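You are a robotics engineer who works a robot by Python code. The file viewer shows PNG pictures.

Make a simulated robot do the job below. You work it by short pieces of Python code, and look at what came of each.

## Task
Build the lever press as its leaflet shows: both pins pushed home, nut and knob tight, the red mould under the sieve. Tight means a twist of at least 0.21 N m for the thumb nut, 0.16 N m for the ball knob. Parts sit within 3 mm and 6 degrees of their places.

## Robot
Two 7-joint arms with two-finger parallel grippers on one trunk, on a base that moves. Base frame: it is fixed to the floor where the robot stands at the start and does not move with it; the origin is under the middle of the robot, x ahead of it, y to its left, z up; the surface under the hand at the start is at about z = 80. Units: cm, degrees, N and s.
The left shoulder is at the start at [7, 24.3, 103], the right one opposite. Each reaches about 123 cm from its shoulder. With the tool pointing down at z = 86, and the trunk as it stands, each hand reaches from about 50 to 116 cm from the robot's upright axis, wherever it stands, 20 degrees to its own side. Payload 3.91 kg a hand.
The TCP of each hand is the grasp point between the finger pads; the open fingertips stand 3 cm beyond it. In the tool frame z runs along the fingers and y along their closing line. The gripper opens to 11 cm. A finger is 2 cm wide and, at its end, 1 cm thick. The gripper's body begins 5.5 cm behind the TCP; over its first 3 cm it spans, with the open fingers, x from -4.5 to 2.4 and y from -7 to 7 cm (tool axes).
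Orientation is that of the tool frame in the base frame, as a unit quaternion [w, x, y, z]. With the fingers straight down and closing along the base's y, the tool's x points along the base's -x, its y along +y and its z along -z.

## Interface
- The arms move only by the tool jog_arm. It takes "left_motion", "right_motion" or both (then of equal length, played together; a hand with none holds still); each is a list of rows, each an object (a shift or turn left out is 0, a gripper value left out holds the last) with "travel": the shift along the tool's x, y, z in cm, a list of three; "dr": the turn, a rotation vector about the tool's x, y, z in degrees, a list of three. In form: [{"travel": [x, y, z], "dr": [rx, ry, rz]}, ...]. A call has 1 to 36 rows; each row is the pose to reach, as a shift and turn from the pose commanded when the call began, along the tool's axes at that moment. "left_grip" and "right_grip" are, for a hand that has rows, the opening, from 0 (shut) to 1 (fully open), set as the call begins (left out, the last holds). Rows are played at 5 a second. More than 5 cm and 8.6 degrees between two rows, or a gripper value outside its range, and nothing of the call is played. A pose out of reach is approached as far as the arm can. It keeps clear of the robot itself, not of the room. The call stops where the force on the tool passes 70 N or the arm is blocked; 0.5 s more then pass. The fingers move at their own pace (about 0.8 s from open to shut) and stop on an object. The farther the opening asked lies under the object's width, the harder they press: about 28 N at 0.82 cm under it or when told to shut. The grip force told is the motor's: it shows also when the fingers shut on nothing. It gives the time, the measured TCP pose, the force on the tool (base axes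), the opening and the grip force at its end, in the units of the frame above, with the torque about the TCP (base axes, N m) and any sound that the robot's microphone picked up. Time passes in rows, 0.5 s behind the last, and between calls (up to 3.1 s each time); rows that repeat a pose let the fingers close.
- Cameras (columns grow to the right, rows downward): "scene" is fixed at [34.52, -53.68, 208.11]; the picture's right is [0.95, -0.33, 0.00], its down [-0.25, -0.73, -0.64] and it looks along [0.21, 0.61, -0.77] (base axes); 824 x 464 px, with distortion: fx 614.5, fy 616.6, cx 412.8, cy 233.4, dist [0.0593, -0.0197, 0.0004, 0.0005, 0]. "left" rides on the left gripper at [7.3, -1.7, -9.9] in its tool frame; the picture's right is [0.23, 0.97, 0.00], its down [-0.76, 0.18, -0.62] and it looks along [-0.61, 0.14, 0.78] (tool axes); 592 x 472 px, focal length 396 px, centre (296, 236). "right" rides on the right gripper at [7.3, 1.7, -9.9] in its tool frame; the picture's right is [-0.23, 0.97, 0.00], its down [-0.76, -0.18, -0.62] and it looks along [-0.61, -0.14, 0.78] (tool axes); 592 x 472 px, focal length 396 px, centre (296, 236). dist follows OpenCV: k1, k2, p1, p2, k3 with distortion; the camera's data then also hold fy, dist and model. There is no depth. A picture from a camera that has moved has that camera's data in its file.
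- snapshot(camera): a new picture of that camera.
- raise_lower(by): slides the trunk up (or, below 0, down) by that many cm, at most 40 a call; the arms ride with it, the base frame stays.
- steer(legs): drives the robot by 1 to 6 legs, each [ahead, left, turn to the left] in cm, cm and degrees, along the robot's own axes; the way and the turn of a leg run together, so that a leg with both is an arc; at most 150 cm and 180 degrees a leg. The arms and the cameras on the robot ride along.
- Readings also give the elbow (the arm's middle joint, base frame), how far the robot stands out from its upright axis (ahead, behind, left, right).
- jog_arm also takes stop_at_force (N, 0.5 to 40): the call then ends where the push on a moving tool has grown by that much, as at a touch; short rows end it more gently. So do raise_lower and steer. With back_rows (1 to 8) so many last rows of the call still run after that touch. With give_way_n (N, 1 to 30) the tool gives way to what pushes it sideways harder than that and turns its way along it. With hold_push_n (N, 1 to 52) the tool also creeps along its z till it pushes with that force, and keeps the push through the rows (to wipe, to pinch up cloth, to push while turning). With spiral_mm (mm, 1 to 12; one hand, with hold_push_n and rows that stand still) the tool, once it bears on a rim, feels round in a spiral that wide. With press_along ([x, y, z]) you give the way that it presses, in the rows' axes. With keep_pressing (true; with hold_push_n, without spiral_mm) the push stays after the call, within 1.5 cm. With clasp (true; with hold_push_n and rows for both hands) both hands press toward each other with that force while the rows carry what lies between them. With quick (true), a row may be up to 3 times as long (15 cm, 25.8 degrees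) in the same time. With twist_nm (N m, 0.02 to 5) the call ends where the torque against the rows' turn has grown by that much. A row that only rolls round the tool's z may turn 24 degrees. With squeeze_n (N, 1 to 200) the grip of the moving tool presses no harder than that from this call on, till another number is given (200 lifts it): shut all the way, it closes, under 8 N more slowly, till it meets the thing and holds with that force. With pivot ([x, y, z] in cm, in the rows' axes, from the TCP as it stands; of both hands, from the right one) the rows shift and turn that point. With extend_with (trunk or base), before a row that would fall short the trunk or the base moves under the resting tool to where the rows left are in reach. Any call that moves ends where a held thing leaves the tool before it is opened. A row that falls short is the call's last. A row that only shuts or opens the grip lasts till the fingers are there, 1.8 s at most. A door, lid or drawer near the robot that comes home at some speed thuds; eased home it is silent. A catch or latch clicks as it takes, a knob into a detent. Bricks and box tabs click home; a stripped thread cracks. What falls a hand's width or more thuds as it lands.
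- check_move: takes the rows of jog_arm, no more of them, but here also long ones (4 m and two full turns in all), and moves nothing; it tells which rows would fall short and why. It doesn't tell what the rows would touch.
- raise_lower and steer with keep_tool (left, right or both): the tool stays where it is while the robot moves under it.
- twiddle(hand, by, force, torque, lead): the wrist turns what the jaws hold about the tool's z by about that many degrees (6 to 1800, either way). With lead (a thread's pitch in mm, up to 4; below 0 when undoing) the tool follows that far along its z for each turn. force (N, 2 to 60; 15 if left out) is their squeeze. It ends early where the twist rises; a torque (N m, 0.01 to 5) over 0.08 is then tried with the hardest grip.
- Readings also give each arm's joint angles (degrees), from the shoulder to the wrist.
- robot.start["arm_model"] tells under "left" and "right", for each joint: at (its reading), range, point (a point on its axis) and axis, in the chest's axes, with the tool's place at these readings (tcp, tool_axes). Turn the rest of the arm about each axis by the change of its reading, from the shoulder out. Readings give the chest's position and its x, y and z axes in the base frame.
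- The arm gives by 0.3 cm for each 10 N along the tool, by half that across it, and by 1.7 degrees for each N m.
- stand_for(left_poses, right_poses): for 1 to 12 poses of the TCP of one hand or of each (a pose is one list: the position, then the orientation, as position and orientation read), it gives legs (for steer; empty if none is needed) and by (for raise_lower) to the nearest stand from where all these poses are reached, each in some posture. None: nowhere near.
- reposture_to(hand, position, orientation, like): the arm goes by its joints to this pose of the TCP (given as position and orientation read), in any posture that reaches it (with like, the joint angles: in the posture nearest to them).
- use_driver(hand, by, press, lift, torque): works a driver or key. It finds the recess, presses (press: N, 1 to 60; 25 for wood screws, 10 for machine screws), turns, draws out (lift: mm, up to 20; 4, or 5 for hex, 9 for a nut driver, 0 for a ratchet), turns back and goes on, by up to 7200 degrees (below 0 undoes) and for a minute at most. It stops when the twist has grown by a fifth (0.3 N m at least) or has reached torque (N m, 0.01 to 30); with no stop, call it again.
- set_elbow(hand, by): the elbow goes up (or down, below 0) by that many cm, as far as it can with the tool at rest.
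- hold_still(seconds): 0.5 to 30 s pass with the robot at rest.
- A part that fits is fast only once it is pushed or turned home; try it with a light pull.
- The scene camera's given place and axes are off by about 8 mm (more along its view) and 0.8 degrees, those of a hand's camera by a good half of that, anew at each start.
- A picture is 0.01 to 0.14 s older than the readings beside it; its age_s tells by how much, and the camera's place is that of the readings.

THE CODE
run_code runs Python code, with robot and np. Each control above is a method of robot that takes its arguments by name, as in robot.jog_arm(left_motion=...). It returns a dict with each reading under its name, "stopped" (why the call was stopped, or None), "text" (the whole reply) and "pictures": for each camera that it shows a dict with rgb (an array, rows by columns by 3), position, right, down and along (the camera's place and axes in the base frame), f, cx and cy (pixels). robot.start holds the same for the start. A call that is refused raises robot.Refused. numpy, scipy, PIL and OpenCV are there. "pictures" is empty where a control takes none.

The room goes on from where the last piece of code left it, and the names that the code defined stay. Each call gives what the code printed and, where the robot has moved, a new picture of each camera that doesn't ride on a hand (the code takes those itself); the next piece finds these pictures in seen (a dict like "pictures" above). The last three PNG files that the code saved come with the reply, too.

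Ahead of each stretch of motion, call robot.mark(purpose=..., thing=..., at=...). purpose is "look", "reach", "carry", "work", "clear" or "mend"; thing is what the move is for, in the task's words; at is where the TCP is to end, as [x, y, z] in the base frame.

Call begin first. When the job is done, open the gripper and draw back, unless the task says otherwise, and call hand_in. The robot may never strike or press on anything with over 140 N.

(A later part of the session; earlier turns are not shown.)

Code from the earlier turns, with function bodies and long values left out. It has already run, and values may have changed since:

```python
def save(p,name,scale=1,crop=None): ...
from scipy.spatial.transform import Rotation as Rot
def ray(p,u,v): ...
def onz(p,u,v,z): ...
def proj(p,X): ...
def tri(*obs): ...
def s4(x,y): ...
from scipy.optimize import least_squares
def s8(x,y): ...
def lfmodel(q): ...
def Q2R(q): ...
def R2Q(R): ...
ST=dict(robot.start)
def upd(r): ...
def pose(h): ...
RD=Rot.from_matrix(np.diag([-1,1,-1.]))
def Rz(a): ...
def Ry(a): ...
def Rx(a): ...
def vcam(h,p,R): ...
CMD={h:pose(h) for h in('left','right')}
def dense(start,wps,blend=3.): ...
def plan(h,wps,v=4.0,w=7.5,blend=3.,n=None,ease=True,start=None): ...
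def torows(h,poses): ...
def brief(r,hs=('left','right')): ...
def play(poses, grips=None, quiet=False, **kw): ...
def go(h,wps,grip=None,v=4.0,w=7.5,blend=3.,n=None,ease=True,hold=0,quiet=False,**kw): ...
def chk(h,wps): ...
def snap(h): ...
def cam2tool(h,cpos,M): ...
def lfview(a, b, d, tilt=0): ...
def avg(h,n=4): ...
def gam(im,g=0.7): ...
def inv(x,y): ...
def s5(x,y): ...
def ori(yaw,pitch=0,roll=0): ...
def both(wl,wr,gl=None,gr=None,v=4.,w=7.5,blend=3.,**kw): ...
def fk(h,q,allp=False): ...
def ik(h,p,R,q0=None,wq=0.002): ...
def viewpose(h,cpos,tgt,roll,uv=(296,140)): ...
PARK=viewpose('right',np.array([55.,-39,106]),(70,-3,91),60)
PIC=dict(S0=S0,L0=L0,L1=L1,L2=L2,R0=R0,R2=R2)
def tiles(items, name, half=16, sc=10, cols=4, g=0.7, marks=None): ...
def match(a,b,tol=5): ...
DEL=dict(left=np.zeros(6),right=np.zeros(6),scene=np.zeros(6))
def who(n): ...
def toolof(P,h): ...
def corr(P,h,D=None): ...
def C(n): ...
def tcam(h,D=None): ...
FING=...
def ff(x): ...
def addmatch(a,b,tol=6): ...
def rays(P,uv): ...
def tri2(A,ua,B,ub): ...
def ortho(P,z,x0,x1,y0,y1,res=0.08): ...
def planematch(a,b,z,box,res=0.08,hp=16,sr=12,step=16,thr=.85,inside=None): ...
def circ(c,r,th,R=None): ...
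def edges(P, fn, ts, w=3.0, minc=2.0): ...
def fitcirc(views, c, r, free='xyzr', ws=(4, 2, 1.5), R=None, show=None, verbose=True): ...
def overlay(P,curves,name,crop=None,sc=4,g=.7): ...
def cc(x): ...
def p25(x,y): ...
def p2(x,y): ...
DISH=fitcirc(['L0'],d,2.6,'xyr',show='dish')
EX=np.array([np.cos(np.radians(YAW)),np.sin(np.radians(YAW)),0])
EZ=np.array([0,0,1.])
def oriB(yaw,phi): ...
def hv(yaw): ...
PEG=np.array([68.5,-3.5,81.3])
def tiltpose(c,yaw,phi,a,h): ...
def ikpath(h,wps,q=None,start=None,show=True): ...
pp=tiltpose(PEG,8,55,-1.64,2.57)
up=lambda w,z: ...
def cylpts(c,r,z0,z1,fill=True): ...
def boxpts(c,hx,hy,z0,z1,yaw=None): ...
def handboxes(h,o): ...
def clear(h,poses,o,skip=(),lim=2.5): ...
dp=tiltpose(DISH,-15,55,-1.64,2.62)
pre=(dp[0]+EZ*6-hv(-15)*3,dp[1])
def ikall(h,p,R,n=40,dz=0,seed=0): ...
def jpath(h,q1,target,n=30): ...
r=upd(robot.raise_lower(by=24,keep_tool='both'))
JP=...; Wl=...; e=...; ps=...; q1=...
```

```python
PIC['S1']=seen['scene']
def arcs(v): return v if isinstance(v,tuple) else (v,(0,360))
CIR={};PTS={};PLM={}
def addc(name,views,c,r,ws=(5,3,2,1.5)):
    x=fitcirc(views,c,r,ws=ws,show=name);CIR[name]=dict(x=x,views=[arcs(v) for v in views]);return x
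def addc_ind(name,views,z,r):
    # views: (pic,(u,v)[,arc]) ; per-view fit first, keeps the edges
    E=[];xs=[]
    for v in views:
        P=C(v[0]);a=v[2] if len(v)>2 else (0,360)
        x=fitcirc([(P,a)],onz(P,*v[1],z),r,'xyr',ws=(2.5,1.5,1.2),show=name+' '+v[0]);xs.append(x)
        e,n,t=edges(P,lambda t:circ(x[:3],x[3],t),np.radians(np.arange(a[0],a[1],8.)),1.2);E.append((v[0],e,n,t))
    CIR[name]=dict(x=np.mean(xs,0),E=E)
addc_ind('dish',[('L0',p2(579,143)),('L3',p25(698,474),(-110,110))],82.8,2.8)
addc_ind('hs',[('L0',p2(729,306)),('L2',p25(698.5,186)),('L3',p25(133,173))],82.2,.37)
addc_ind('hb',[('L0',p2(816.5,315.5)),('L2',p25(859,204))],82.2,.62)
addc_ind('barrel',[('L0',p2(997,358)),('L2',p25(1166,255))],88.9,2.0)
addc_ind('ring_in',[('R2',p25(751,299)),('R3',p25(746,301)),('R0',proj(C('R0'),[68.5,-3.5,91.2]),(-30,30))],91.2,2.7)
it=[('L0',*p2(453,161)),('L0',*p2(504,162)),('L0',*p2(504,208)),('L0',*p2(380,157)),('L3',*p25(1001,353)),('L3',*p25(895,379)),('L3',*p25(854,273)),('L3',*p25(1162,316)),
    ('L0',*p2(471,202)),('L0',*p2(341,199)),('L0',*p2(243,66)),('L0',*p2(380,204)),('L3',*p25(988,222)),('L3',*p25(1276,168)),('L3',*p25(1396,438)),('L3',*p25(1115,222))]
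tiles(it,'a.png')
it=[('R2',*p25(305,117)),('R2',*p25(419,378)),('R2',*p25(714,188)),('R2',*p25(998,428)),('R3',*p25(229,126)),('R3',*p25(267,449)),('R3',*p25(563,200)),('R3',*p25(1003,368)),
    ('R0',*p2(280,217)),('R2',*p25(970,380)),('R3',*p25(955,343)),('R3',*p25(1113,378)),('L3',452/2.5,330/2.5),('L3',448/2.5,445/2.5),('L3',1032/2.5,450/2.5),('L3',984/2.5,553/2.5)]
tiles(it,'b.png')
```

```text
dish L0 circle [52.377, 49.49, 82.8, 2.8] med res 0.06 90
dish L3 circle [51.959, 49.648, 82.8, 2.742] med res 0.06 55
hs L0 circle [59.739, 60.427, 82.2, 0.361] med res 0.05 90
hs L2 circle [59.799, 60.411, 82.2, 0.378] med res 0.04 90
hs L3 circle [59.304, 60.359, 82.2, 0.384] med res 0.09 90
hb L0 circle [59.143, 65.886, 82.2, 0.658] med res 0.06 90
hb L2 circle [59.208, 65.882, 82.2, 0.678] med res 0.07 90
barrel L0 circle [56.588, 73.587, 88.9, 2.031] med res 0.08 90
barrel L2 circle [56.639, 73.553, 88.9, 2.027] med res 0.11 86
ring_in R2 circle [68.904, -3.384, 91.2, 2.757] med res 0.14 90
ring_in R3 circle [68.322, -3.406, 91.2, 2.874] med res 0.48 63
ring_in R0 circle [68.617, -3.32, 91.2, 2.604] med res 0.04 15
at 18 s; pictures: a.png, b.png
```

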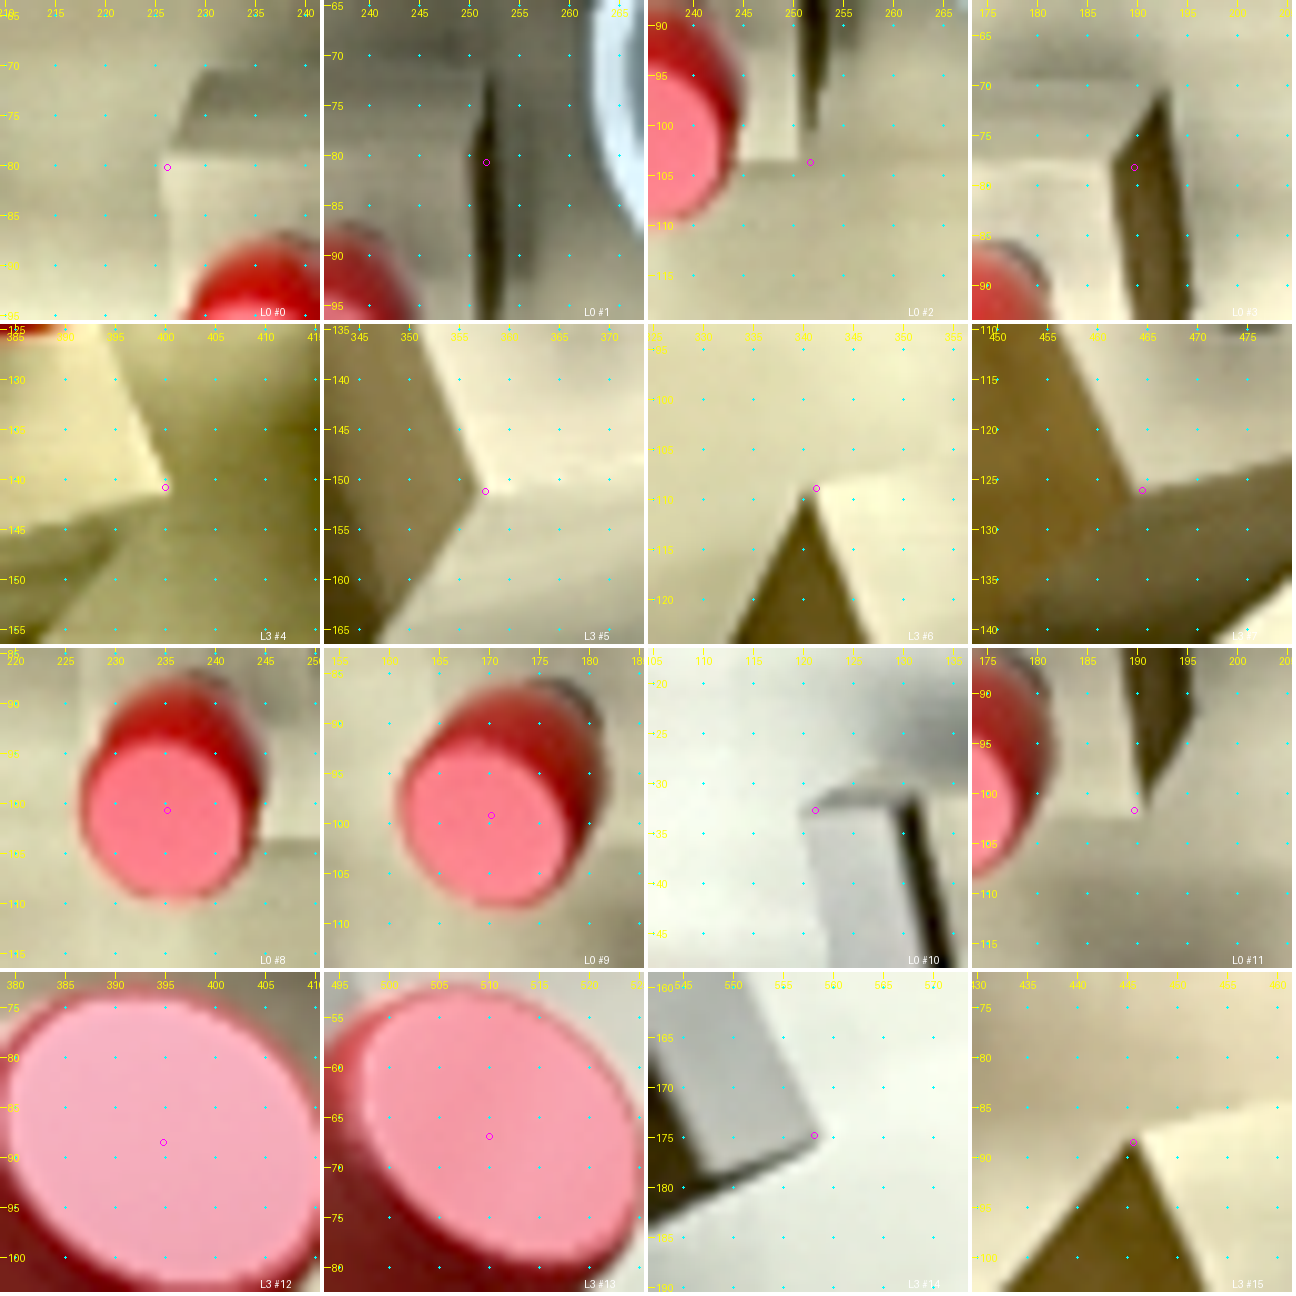

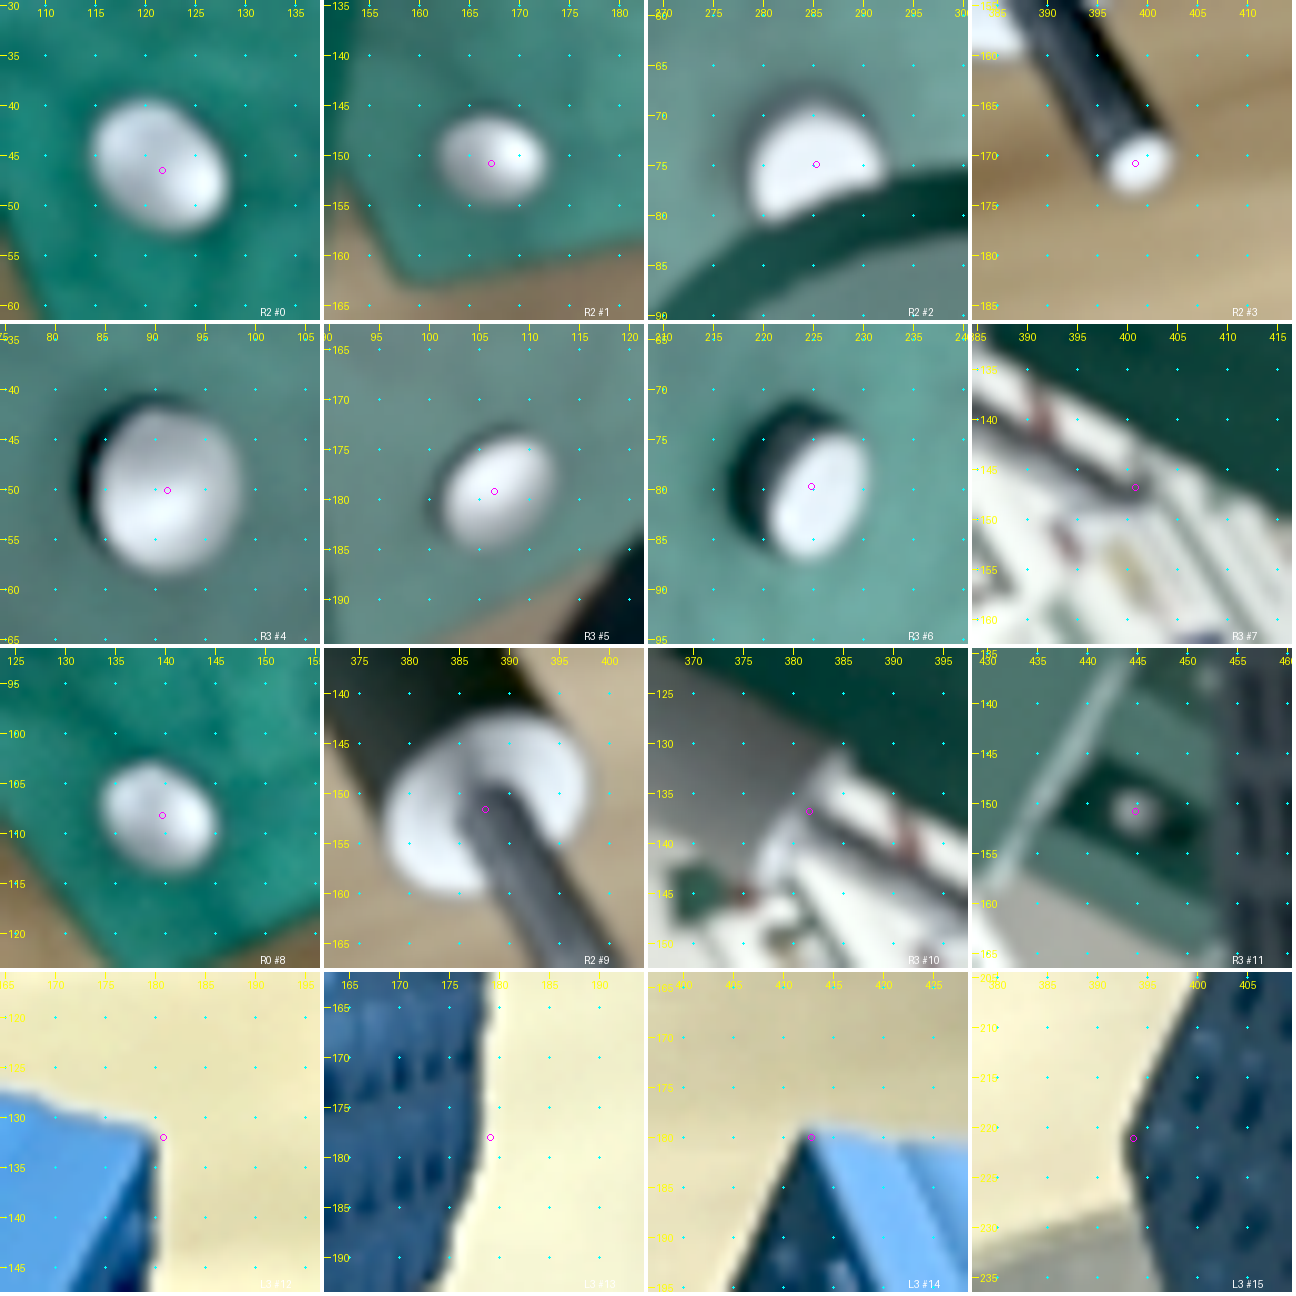

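```python
PTS.update(b2nr=[('L0',225.5,79.5),('L3',400.7,141.5)],b2nl=[('L0',250,79.7),('L3',357.2,151.7)],b2fl=[('L0',250.7,103.7),('L3',340.6,108.7)],
 b1nl=[('L0',187.3,77.6),('L3',463.7,126.8)],b1fl=[('L0',190.5,102.5),('L3',445.8,87.5)],pin2=[('L0',234.7,101.2),('L3',395,88.3)],pin1=[('L0',169.6,100.2),('L3',511.2,65.8)],
 rim=[('L0',119.6,32.6),('L3',559.3,175)],scrA=[('R2',121.4,46.1),('R3',91.2,49.8)],scrB=[('R2',167.2,150.4),('R3',106.7,179.1),('R0',139.3,108.4)],
 peg=[('R2',285.4,76.2),('R3',225.6,80.2)],studtip=[('R2',399.3,170.8),('R3',401,147)],shoulder=[('R2',387.6,151.1),('R3',380.8,138)],
 plgtop=[('L0',*p2(786,292)),('L2',*p25(690,61)),('R3',*p25(1204,43))])
FING+=[('left',7.9,1,-1,180.2,131.5),('left',7.9,1,1,412.0,179.0),('left',7.9,-1,1,392.3,221.5)]
del CIR['ring_in']
PLM['t02']=('L0','L2','tray',*planematch('L0','L2',81.3,(48,84,34,76),thr=.85))
PLM['t03']=('L0','L3','tray',*planematch('L0','L3',81.3,(48,74,34,70),thr=.8))
PLM['t23']=('L2','L3','tray',*planematch('L2','L3',81.3,(48,74,34,70),thr=.8))
PLM['b02']=('R0','R2','base',*planematch('R0','R2',81.3,(58,80,-22,6),thr=.85))
PLM['b23']=('R2','R3','base',*planematch('R2','R3',81.3,(58,80,-22,6),thr=.7,step=10))
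PLM['b03']=('R0','R3','base',*planematch('R0','R3',81.3,(58,80,-22,6),thr=.7,step=10))
print({k:len(v[3]) for k,v in PLM.items()})
PZ=dict(tray=81.3,base=81.3);FP=np.array([.95,2.5,0.]);PP={};XP={}
def BA(sp=0.02,sr=0.05,verbose=True):
    global FP
    pics=sorted({o[0] for v in PTS.values() for o in v}|{e[0] for c in CIR.values() for e in c['E']}|{k for v in PLM.values() for k in v[:2]})
    pn=list(PTS);cn=list(CIR);zn=list(PZ)
    x0=np.r_[DEL['left'],DEL['right'],DEL['scene'],FP,[PZ[k] for k in zn],np.concatenate([PP.get(k,np.zeros(6)) for k in pics]),
             np.concatenate([tri(*[(C(o[0]),o[1],o[2]) for o in PTS[k]])[0] for k in pn]),np.concatenate([CIR[k]['x'] for k in cn])]
    def un(x):
        D=dict(left=x[:6],right=x[6:12],scene=x[12:18]);i=21
        Z=dict(zip(zn,x[i:i+len(zn)]));i+=len(zn)
        pp=dict(zip(pics,x[i:i+6*len(pics)].reshape(-1,6)));i+=6*len(pics)
        X=dict(zip(pn,x[i:i+3*len(pn)].reshape(-1,3)));i+=3*len(pn)
        return D,x[18:21],Z,pp,X,dict(zip(cn,x[i:].reshape(-1,4)))
    def f(x,rep=False):
        D,fp,Z,pp,X,Cc=un(x);cams={k:corr(PIC[k],who(k),{who(k):D[who(k)]+pp[k]}) for k in pics};tc={h:tcam(h,D) for h in('left','right')};r={}
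        r['fing']=np.concatenate([proj(tc[h],[sx*fp[0],sy*(o/2+fp[2]),fp[1]])-[u,v] for h,o,sx,sy,u,v in FING])/.6
        for k in pn: r[k]=np.concatenate([proj(cams[o[0]],X[k])-o[1:3] for o in PTS[k]])/.35
        for k in cn: r[k]=np.concatenate([((proj(cams[p],circ(Cc[k][:3],Cc[k][3],t))-e)*n).sum(1)/(.15*np.sqrt(len(t)/4)) for p,e,n,t in CIR[k]['E']])
        for k,(a,b,z,ua,ub) in PLM.items():
            if len(ua)==0: continue
            d=rays(cams[a],ua);Xp=cams[a]['position']+d*((Z[z]-cams[a]['position'][2])/d[:,2])[:,None]
            r[k]=(proj(cams[b],Xp)-ub).ravel()/.5
        if rep: return r
        rob=np.concatenate(list(r.values()));rob=np.sign(rob)*np.sqrt(4*np.log1p(rob**2/4))
        return np.r_[rob,x[:12]/.3,x[12:15]/.6,x[15:18]/.5,fp[2]/.05,np.concatenate([pp[k]/([sp]*3+[sr]*3 if k[0]!='S' else 1e-3) for k in pics])]
    s=least_squares(f,x0,max_nfev=25);D,FP,Z,pp,X,Cc=un(s.x)
    DEL.update(D);PZ.update(Z);PP.update(pp);XP.update(X)
    for k in cn: CIR[k]['x']=Cc[k]
    sd=np.sqrt(np.diag(np.linalg.pinv(s.jac.T@s.jac)))
    if verbose:
        print('DEL',{k:np.round(v,3).tolist() for k,v in D.items()},'\nsd',np.round(sd[:12],3),'FP',FP,Z)
        print({k:round(float(np.median(abs(v))),2) for k,v in f(s.x,True).items()})
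        print('pp',{k:np.round(v,2).tolist() for k,v in pp.items()})
        print({k:np.round(v,2).tolist() for k,v in X.items()});print({k:np.round(v,2).tolist() for k,v in Cc.items()})
BA()
```

```text
{'t02': 77, 't03': 23, 't23': 17, 'b02': 29, 'b23': 126, 'b03': 7}
DEL {'left': [0.089, -0.038, 0.643, 0.171, -0.298, 0.505], 'right': [0.08, 0.319, 0.186, -0.106, -0.135, -0.397], 'scene': [0.0, 0.0, 0.0, 0.0, -0.0, 0.0]} 
sd [0.02 0.06 0.09 0.08 0.07 0.08 0.02 0.05 0.09 0.06 0.07 0.06] FP [0.96 2.84 0.08] {'tray': np.float64(80.96606632646674), 'base': np.float64(81.12384300067663)}
{'fing': 0.37, 'b2nr': 0.38, 'b2nl': 0.2, 'b2fl': 0.0, 'b1nl': 0.12, 'b1fl': 0.33, 'pin2': 0.4, 'pin1': 0.17, 'rim': 0.16, 'scrA': 0.04, 'scrB': 0.09, 'peg': 0.14, 'studtip': 0.3, 'shoulder': 0.16, 'plgtop': 0.58, 'dish': 0.18, 'hs': 0.23, 'hb': 0.18, 'barrel': 0.22, 't02': 0.32, 't03': 0.53, 't23': 0.45, 'b02': 0.15, 'b23': 0.25, 'b03': 0.59}
pp {'L0': [0.0, 0.01, 0.0, -0.03, -0.03, 0.06], 'L2': [-0.0, -0.0, -0.01, 0.02, 0.03, -0.0], 'L3': [0.0, -0.0, 0.0, 0.02, 0.01, -0.05], 'R0': [0.01, 0.0, 0.0, -0.01, 0.03, 0.0], 'R2': [-0.01, -0.0, -0.0, 0.0, -0.03, -0.02], 'R3': [0.0, -0.0, -0.0, 0.01, -0.0, -0.01]}
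{'b2nr': [54.0, 43.12, 83.77], 'b2nl': [53.51, 45.61, 83.74], 'b2fl': [56.03, 46.06, 83.71], 'b1nl': [54.7, 39.28, 83.87], 'b1fl': [57.21, 39.73, 83.86], 'pin2': [55.0, 44.6, 86.8], 'pin1': [56.19, 38.26, 86.92], 'rim': [52.37, 31.99, 81.92], 'scrA': [65.76, -19.16, 81.28], 'scrB': [77.15, -16.92, 81.28], 'peg': [68.59, -3.59, 81.64], 'studtip': [67.39, 1.89, 100.31], 'shoulder': [67.54, 1.83, 98.01], 'plgtop': [53.5, 59.44, 93.13]}
{'dish': [52.43, 49.49, 82.15, 2.83], 'hs': [59.71, 60.4, 81.91, 0.38], 'hb': [59.13, 65.88, 81.89, 0.67], 'barrel': [56.54, 73.5, 88.73, 2.02]}
at 18 s; pictures: none, as the robot has not moved
```

```python
ZT=81.0
def tiltpose(c,yaw,phi,a,h): return np.array([c[0],c[1],ZT])+hv(yaw)*a+EZ*h,oriB(yaw,phi)
def grip(h,val,**kw):
    return play({h:[CMD[h]]},{h:val},**kw)
def tp(h,P=None):
    P=P or snap(h);return toolof(P,h)
DISH=CIR['dish']['x']
dp=tiltpose(DISH,-15,55,-1.68,2.67)
robot.mark(purpose='reach',thing='mould dish',at=[float(a) for a in dp[0]])
r=go('left',[up(dp,1.5),dp],v=2.,blend=1.,stop_at_force=6)
print(tp('left')[0],dp[0])
PIC['L4']=avg('left');overlay('L4',[cc(DISH)],'l.png',(0,0,592,380),2.5)
```

```text
left p [50.83 50.02 83.58] ypr [165.25  55.25   0.06] F [-0.9, 0.6, -0.7] M [0.01, 0.01, -0.02] open 7.9 gf 0.0 J [-51.2, 65.3, 18.3, 128.4, 23.4, -22.3, -142.7]
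left joints allow a turn about the tool's z of: [70.0, -290.0]
[51.05 50.01 83.67] [50.81 49.93 83.67]
at 22 s; pictures: scene, l.png
```

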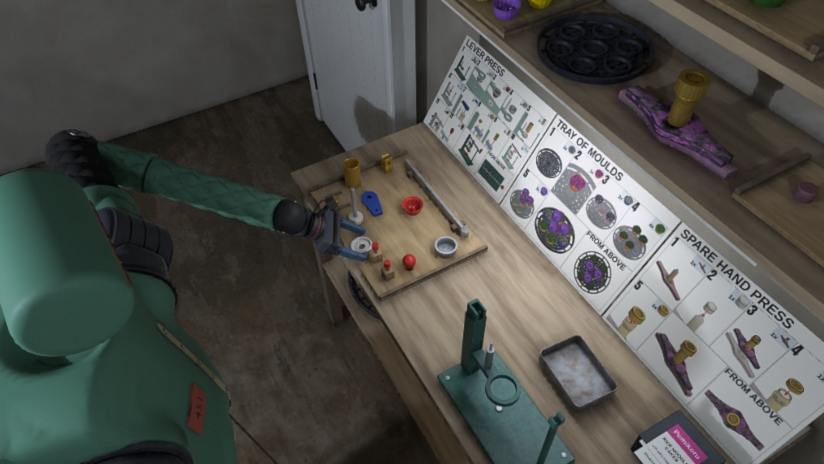

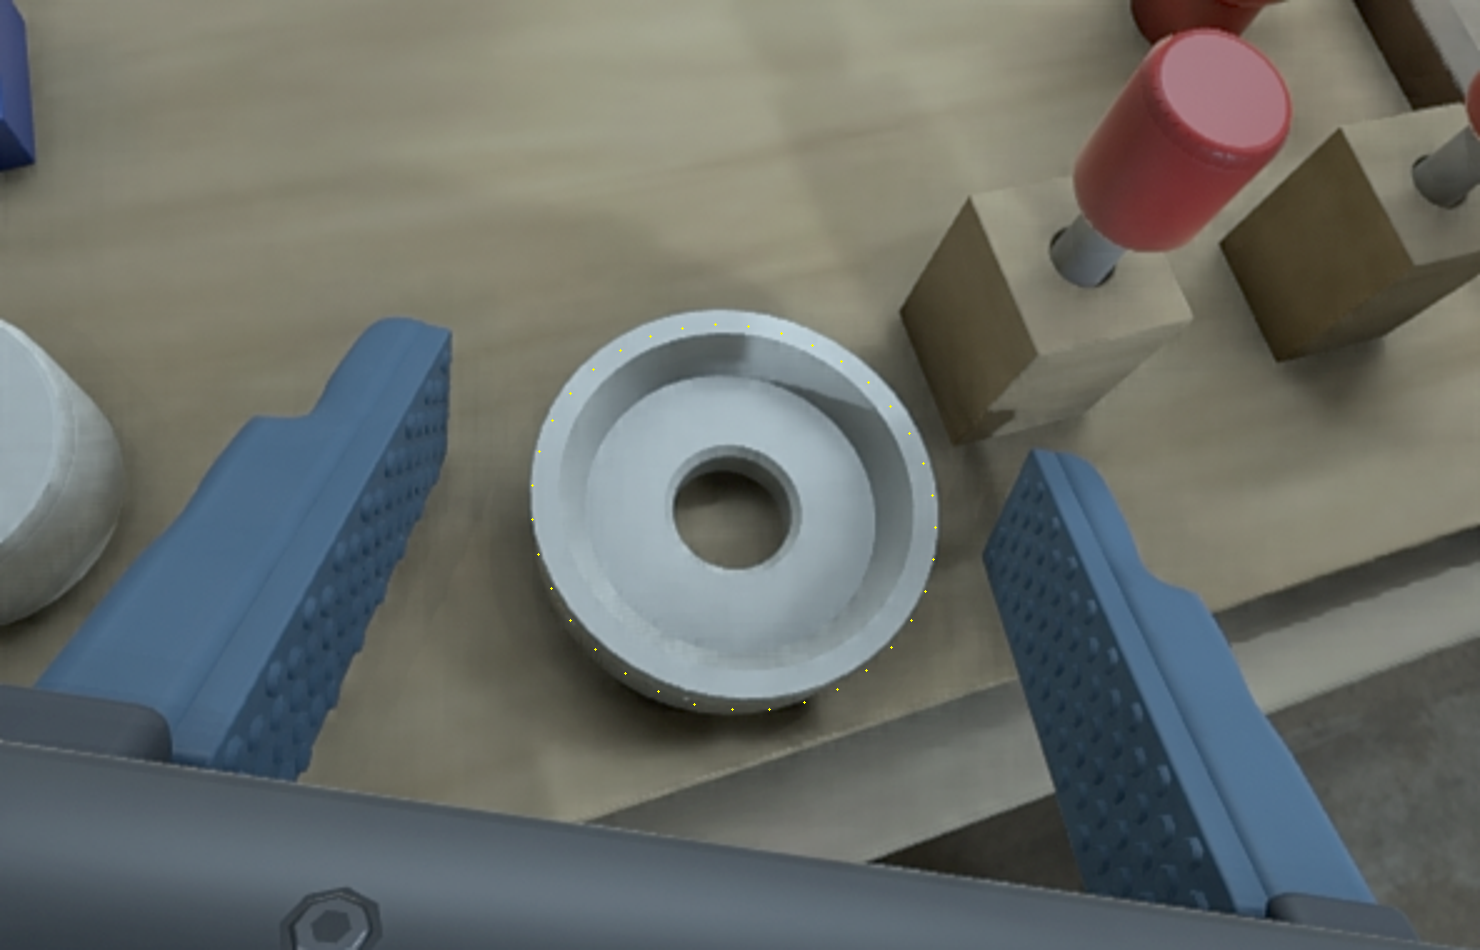

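```python
for i in range(4):
    r=robot.snapshot(camera='left');P=r['pictures']['left'];p,R=toolof(P,'left')
    print(r['time_s'] if 'time_s' in r else None,r.get('left_position'),p,(R*RD.inv()).as_euler('ZYX',degrees=True),P['age_s'])
print(r['text'])
print(toolof(PIC['L4'],'left')[0],toolof(PIC['L3'],'left')[0],pre[0])
x=fitcirc([('L4',(-110,110))],onz(C('L4'),*p25(735,503),82.15),2.83,'xyr');x=fitcirc([('L4',(-110,110))],x[:3],2.8,'xyz')
```

```text
None None [51.05 50.01 83.67] [165.    55.25   0.02] 0.032
None None [51.05 50.01 83.67] [165.    55.25   0.02] 0.032
None None [51.05 50.01 83.67] [165.    55.25   0.02] 0.032
None None [51.05 50.01 83.67] [165.    55.25   0.02] 0.032
taken
[51.05 50.01 83.67] [47.93 50.75 89.88] [47.9  50.69 89.92]
 circle [52.631, 49.447, 82.15, 2.864] med res 0.05 55
 circle [52.523, 49.514, 82.433, 2.8] med res 0.05 55
at 22 s; pictures: none, as the robot has not moved
```

```python
LOG=[]
def look(name,h=None):
    h=h or who(name);P=avg(h,3);PIC[name]=P
    if h!='scene':
        p,R=toolof(P,h);pr_,Rr_=pose(h);pc,Rc=CMD[h];LOG.append((name,pc,Rc,pr_,Rr_,p,R))
        print(name,'pic-cmd',p-pc,np.degrees((R*Rc.inv()).as_rotvec()),'read-cmd',pr_-pc,np.degrees((Rr_*Rc.inv()).as_rotvec()))
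    return P
r=grip('left',0,squeeze_n=20)
look('L5')
x=fitcirc([('L5',(-80,60))],[52.5,49.5,82.4],2.8,'xyz');x=fitcirc([('L5',(120,230)),('L5',(-80,60))],x[:3],2.8,'xyzr')
xh=fitcirc(['L5'],onz(C('L5'),*p25(733,508),81.6),.95,'xyr')
overlay('L5',[cc(x),cc(xh)],'l.png',(100,60,480,340),3.5)
PEG=np.array([68.59,-3.59,ZT])
pp=tiltpose(PEG,8,55,-1.68,2.67)
Wc=[up(dp,8.5),(np.array([60,38,92.5]),oriB(-8,55)),(np.array([59,20,90.]),oriB(0,55)),(np.array([56,5,87.]),oriB(5,55)),(pp[0]-EX*6+EZ*1.6,pp[1]),up(pp,1.4)]
ps=plan('left',Wc);clear('left',ps,5.6);chk('left',ps)
```

```text
left p [50.91 49.9  83.65] ypr [165.28  55.05   0.11] F [0.2, 0.4, 1.0] M [0.01, -0.02, -0.01] open 5.49 gf 18.8 J [-51.2, 65.4, 18.3, 128.5, 23.4, -22.5, -142.6]
left joints allow a turn about the tool's z of: [70.0, -290.0]
L5 pic-cmd [ 0.04 -0.07 -0.02] [ 0.03  0.01 -0.08] read-cmd [ 0.1  -0.03 -0.02] [-0.07 -0.03  0.19]
 circle [52.384, 49.433, 82.387, 2.8] med res 0.04 35
 circle [229.464, -57.57, -384.558, 108.719] med res 0.07 62
 circle [52.495, 49.371, 81.6, 0.954] med res 0.3 81
clear 21 {'pin2': (0.77, 'f+t', 0), 'floor': (1.34, 'f+t', 20), 'pin1': (1.95, 'f+t', 4), 'ring': (0.96, 'body', 20), 'stud': (1.18, 'cam', 20)}
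every row is in reach
at 23 s; pictures: scene, l.png
```

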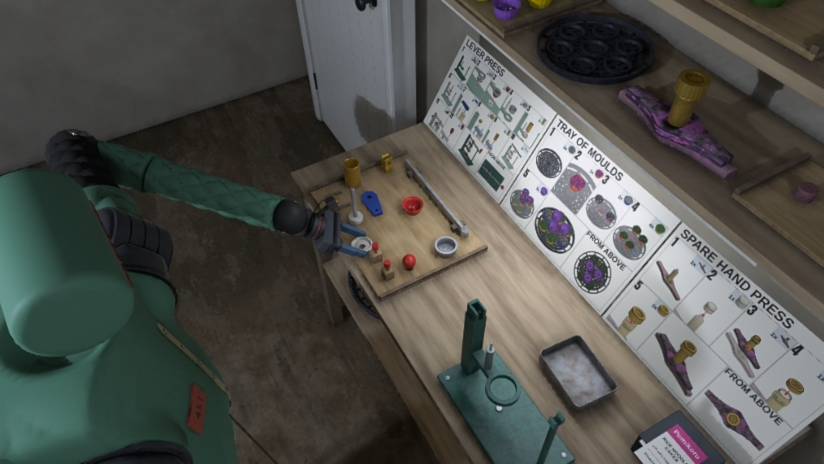

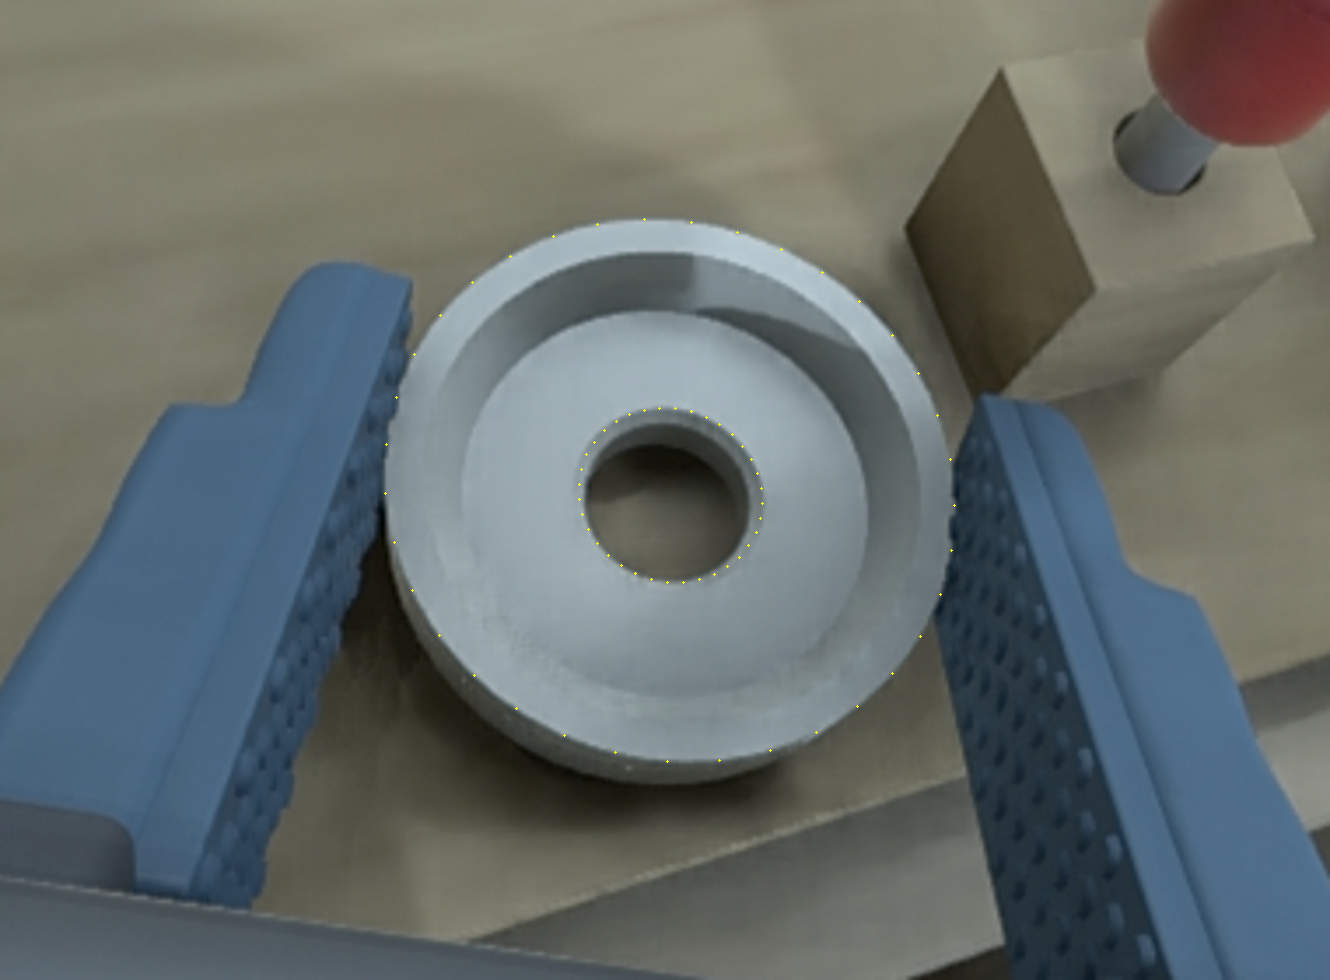

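```python
def intool(name,X):
    p,R=toolof(PIC[name],who(name));return R.inv().apply(np.array(X)-p)
HD=intool('L5',[52.384,49.433,82.387]);print(HD)
robot.mark(purpose='carry',thing='mould dish onto the peg',at=[float(a) for a in pp[0]])
r=go('left',Wc[:-1],v=3.8)
look('L6');look('R4')
p,R=toolof(PIC['L6'],'left');x=p+R.apply(HD)
overlay('L6',[cc(np.r_[x,2.8]),cc(np.r_[PEG[:2],81.64,.7]),cc(np.r_[PEG[:2],91.1,3.8])],'l.png',(0,0,592,380),2.5)
overlay('R4',[cc(np.r_[x,2.8]),cc(np.r_[PEG[:2],81.64,.7]),cc(np.r_[PEG[:2],91.1,3.8])],'r.png',(130,0,430,200),4)
```

```text
[-0.12  0.01  2.02]
left p [60.92 -5.17 85.11] ypr [-172.58   54.93   -0.15] F [-0.3, 0.0, -0.5] M [-0.05, -0.01, 0.0] open 5.49 gf 19.1 J [10.9, 9.3, -49.5, 120.8, -31.4, -88.7, -128.4]
left joints allow a turn about the tool's z of: [150.0, -60.0]
L6 pic-cmd [-0.14 -0.31 -0.25] [ 0.19  0.07 -0.6 ] read-cmd [-0.11 -0.23 -0.16] [ 0.08  0.08 -0.46]
R4 pic-cmd [ 0.04 -0.18 -0.09] [-0.09  0.29 -0.14] read-cmd [ 0.04 -0.17  0.16] [ 0.01  0.22 -0.11]
at 28 s; pictures: scene, l.png, r.png
```

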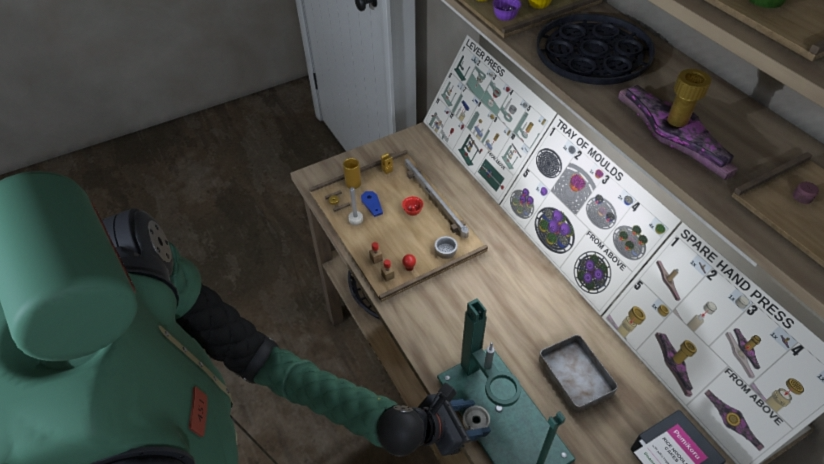

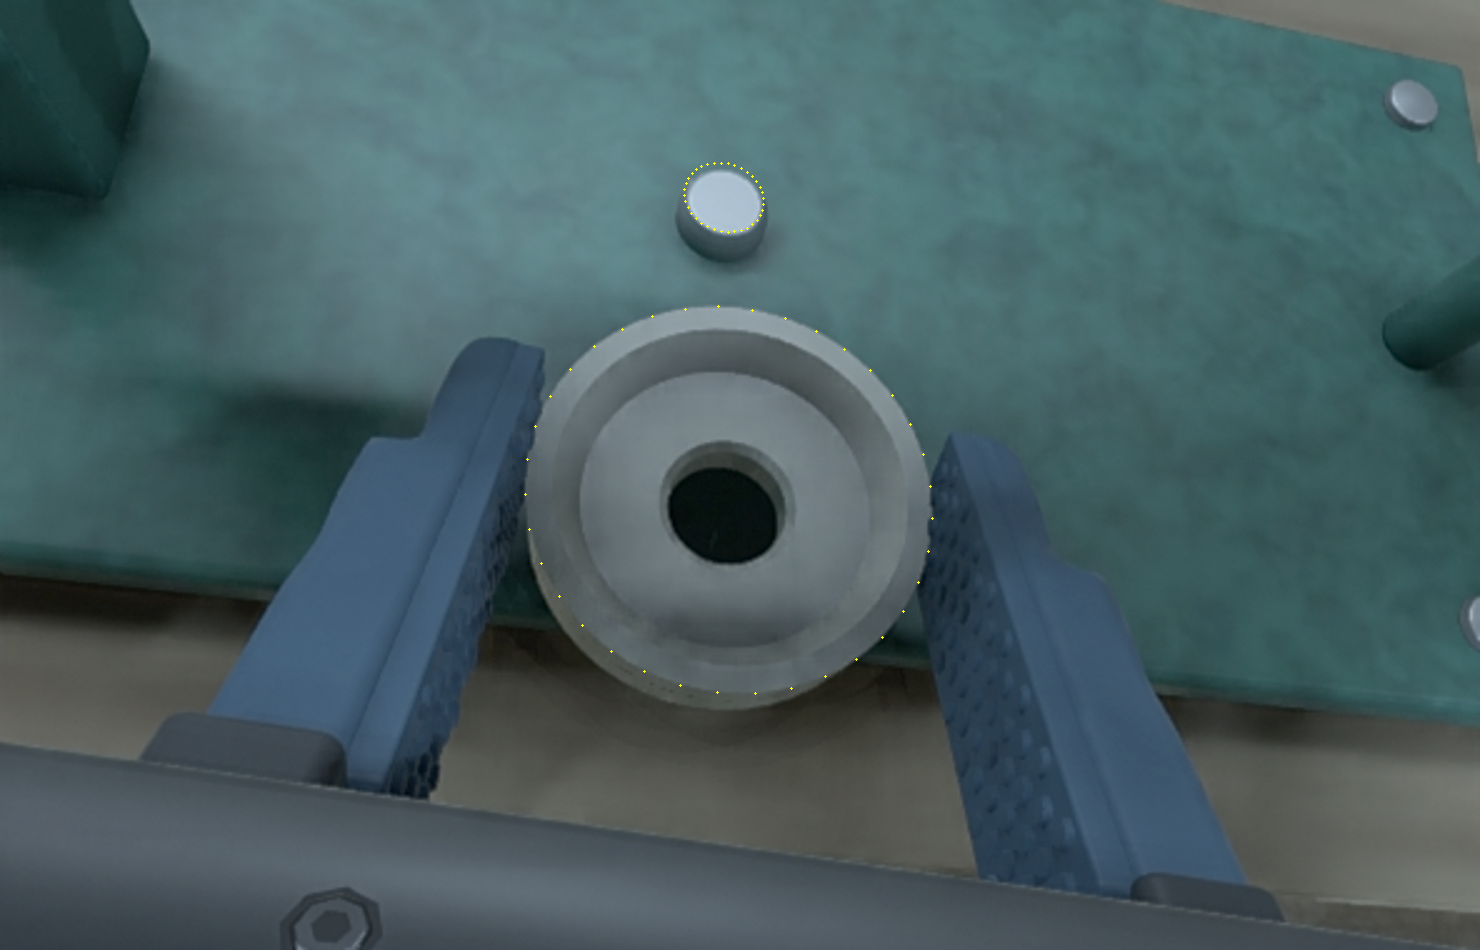

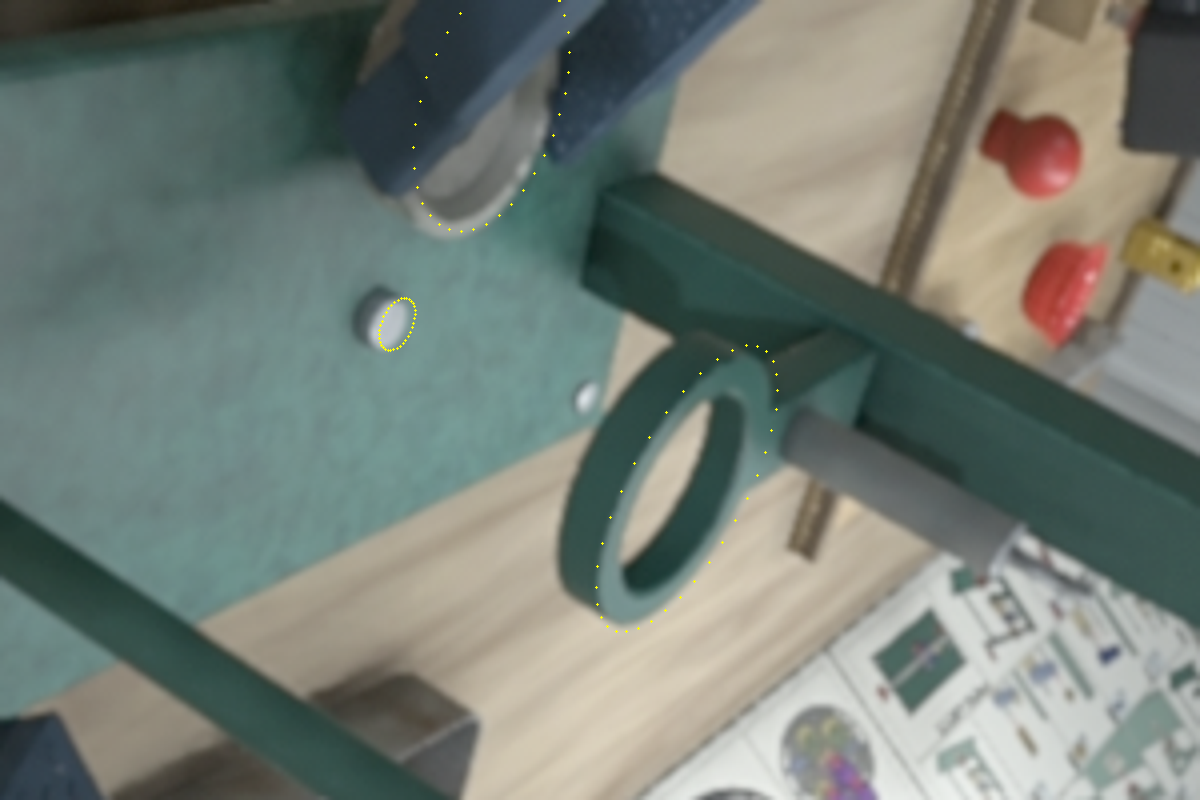

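```python
print(ST['left_elbow'],ST['chest position'],ST['robot x, y, heading'])
xt=fitcirc(['L6'],onz(C('L6'),*p25(725,202),81.6),.66,'xyr',ws=(1.5,1,1));xb=fitcirc([('L6',(130,250))],np.r_[xt[:2],81.0],.8,'xyr',ws=(2,1.5,1))
def sync(h,name=None,a=0.7):
    # pull my estimate of the commanded pose toward what was measured at rest
    pc,Rc=CMD[h];ms=[pose(h)]+([toolof(PIC[name],h)] if name else [])
    p=np.mean([m[0] for m in ms],0);rv=np.mean([(m[1]*Rc.inv()).as_rotvec() for m in ms],0)
    CMD[h]=(pc+a*(p-pc),Rot.from_rotvec(a*rv)*Rc)
sync('left','L6',1.0)
p6,R6=toolof(PIC['L6'],'left');pegL=CMD['left'][0]+(CMD['left'][1]*R6.inv()).apply(xt[:3]-p6);print(pegL)
Rp=oriB(8,55);tgt=np.r_[(pegL[:2]+PEG[:2])/2,ZT+1.39]-Rp.apply(HD);print(tgt)
r=go('left',[(tgt+EZ*1.15,Rp)],v=2.,stop_at_force=5)
look('L7');look('R5')
p,R=toolof(PIC['L7'],'left');x=p+R.apply(HD);print(x)
overlay('L7',[cc(np.r_[x,2.8]),cc(np.r_[PEG[:2],81.64,.7])],'l.png',(0,0,592,380),2.5)
overlay('R5',[cc(np.r_[x,2.8]),cc(np.r_[PEG[:2],81.64,.7]),cc(np.r_[PEG[:2],91.1,3.8])],'r.png',(130,0,430,200),4)
```

```text
[19.32, 30.06, 74.29] [0.79, -0.33, 126.91] [0.07, -0.07, 0.0]
 circle [68.52, -3.623, 81.6, 0.641] med res 0.09 90
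 circle [68.619, -3.671, 81.0, 0.888] med res 0.07 29
[68.53 -3.58 81.64]
[66.99 -3.79 83.65]
left p [66.93 -3.49 84.82] ypr [-171.39   55.34    0.11] F [1.0, 0.0, -0.2] M [-0.03, -0.01, 0.0] open 5.49 gf 19.2 J [14.3, 9.2, -45.8, 116.0, -27.9, -85.7, -128.7]
left joints allow a turn about the tool's z of: [140.0, -60.0]
L7 pic-cmd [0.05 0.32 0.13] [ 0.19 -0.27  0.36] read-cmd [-0.06  0.3   0.02] [-0.01 -0.34  0.52]
R5 pic-cmd [ 0.06 -0.18 -0.1 ] [-0.08  0.31 -0.13] read-cmd [ 0.06 -0.16  0.15] [ 0.01  0.22 -0.11]
[68.61 -3.25 83.67]
at 32 s; pictures: scene, l.png, r.png
```

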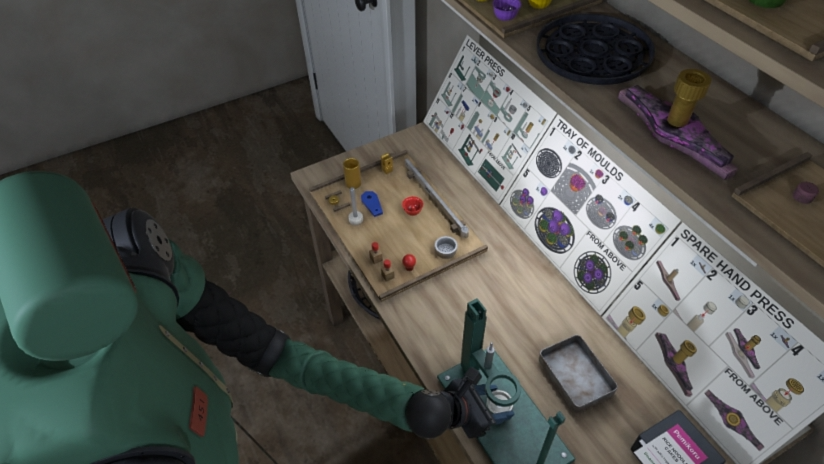

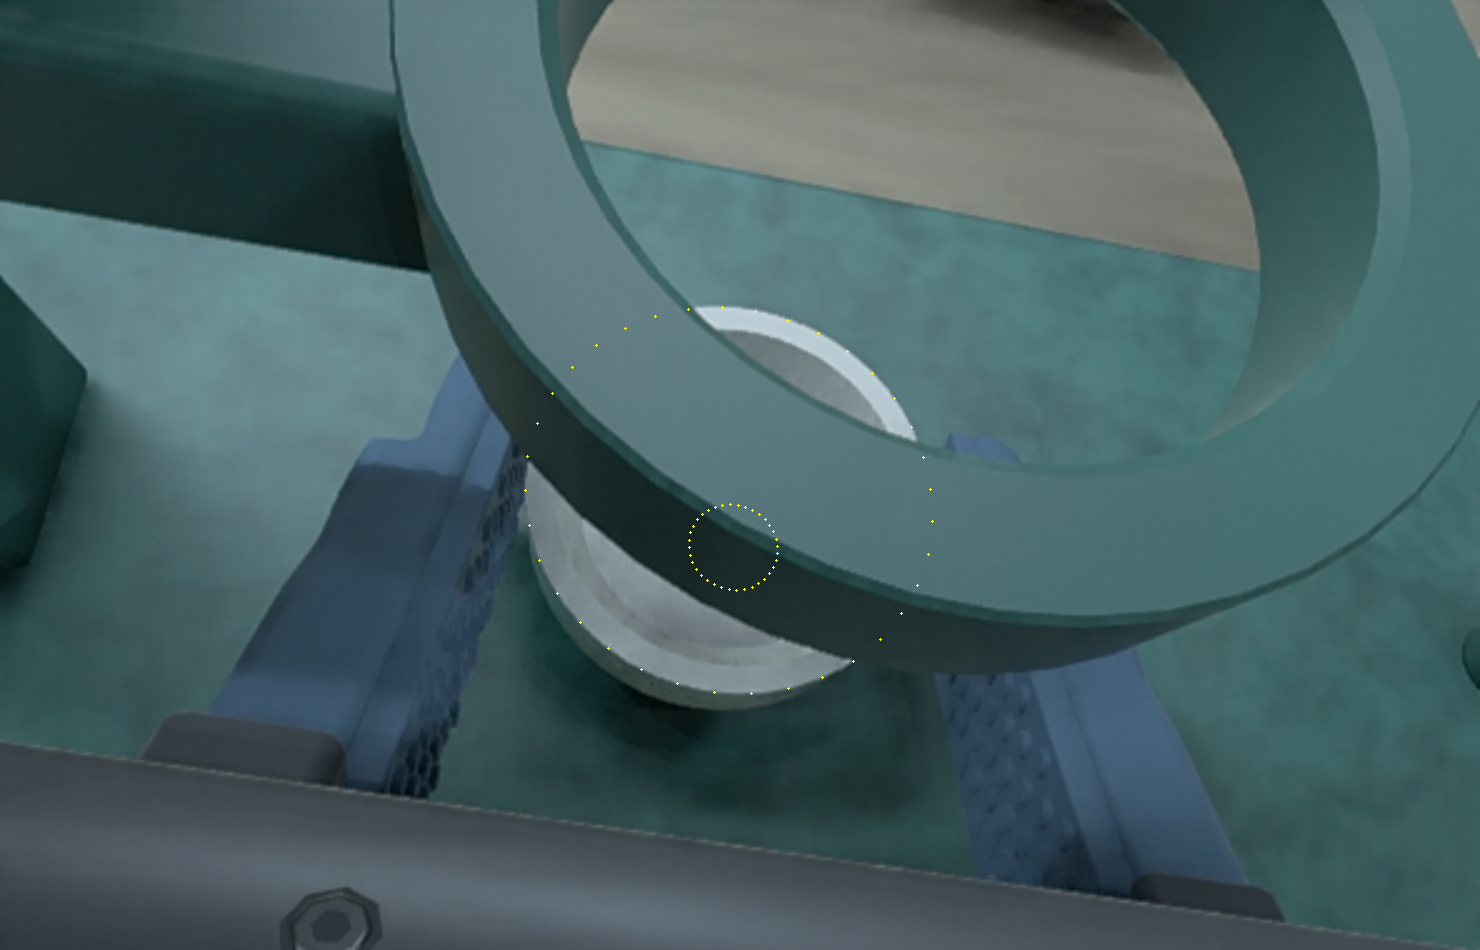

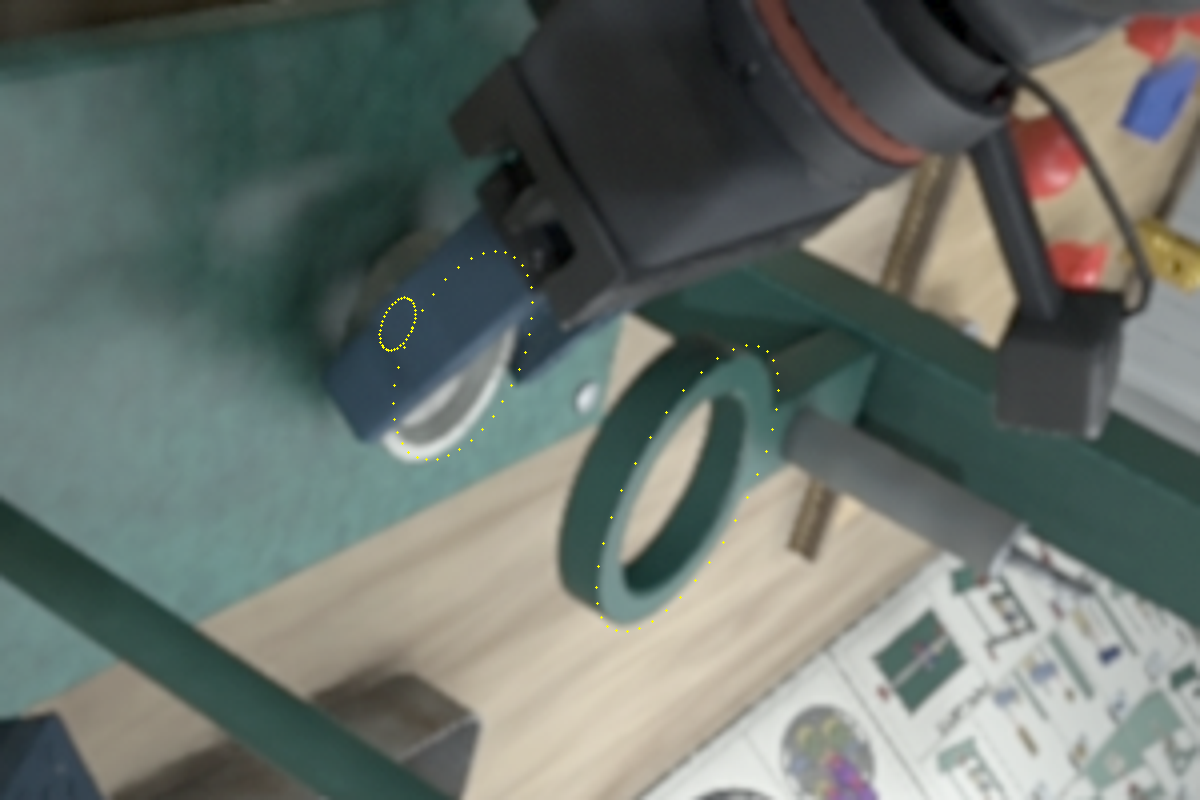

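```python
def contour(name,pts,z):
    P=C(name);X=np.array([onz(P,*p25(*q),z) for q in pts])
    s=least_squares(lambda q:np.linalg.norm(X[:,:2]-q[:2],axis=1)-q[2],np.r_[X[:,:2].mean(0),3]);return s.x,s.fun
for z in(90.9,91.0,91.1):
    print(z,contour('L7',[(391,40),(403,140),(470,300),(600,437),(760,540),(940,603),(1100,616),(1260,580),(1400,500),(1478,400)],z),contour('L7',[(537,20),(555,125),(640,250),(790,385),(930,453),(1060,475),(1200,450),(1340,350),(1410,190),(1355,10)],z))
print(x)
```

```text
90.9 (array([69.11, -3.68,  4.01]), array([-0.04, -0.  ,  0.05,  0.02, -0.  , -0.  , -0.01, -0.04, -0.  ,
        0.03])) (array([69.16, -3.7 ,  3.13]), array([ 0.  ,  0.03, -0.04, -0.02,  0.02,  0.03, -0.01, -0.05,  0.05,
       -0.02]))
91.0 (array([69.  , -3.66,  3.93]), array([-0.04, -0.  ,  0.05,  0.02, -0.  , -0.  , -0.01, -0.04, -0.  ,
        0.03])) (array([69.04, -3.68,  3.06]), array([ 0.  ,  0.03, -0.04, -0.02,  0.02,  0.03, -0.01, -0.05,  0.05,
       -0.02]))
91.1 (array([68.88, -3.63,  3.85]), array([-0.04, -0.  ,  0.05,  0.02, -0.  , -0.  , -0.01, -0.04, -0.  ,
        0.03])) (array([68.92, -3.65,  3.  ]), array([ 0.  ,  0.03, -0.04, -0.02,  0.02,  0.03, -0.01, -0.05,  0.05,
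       -0.02]))
[68.61 -3.25 83.67]
at 32 s; pictures: none, as the robot has not moved
```

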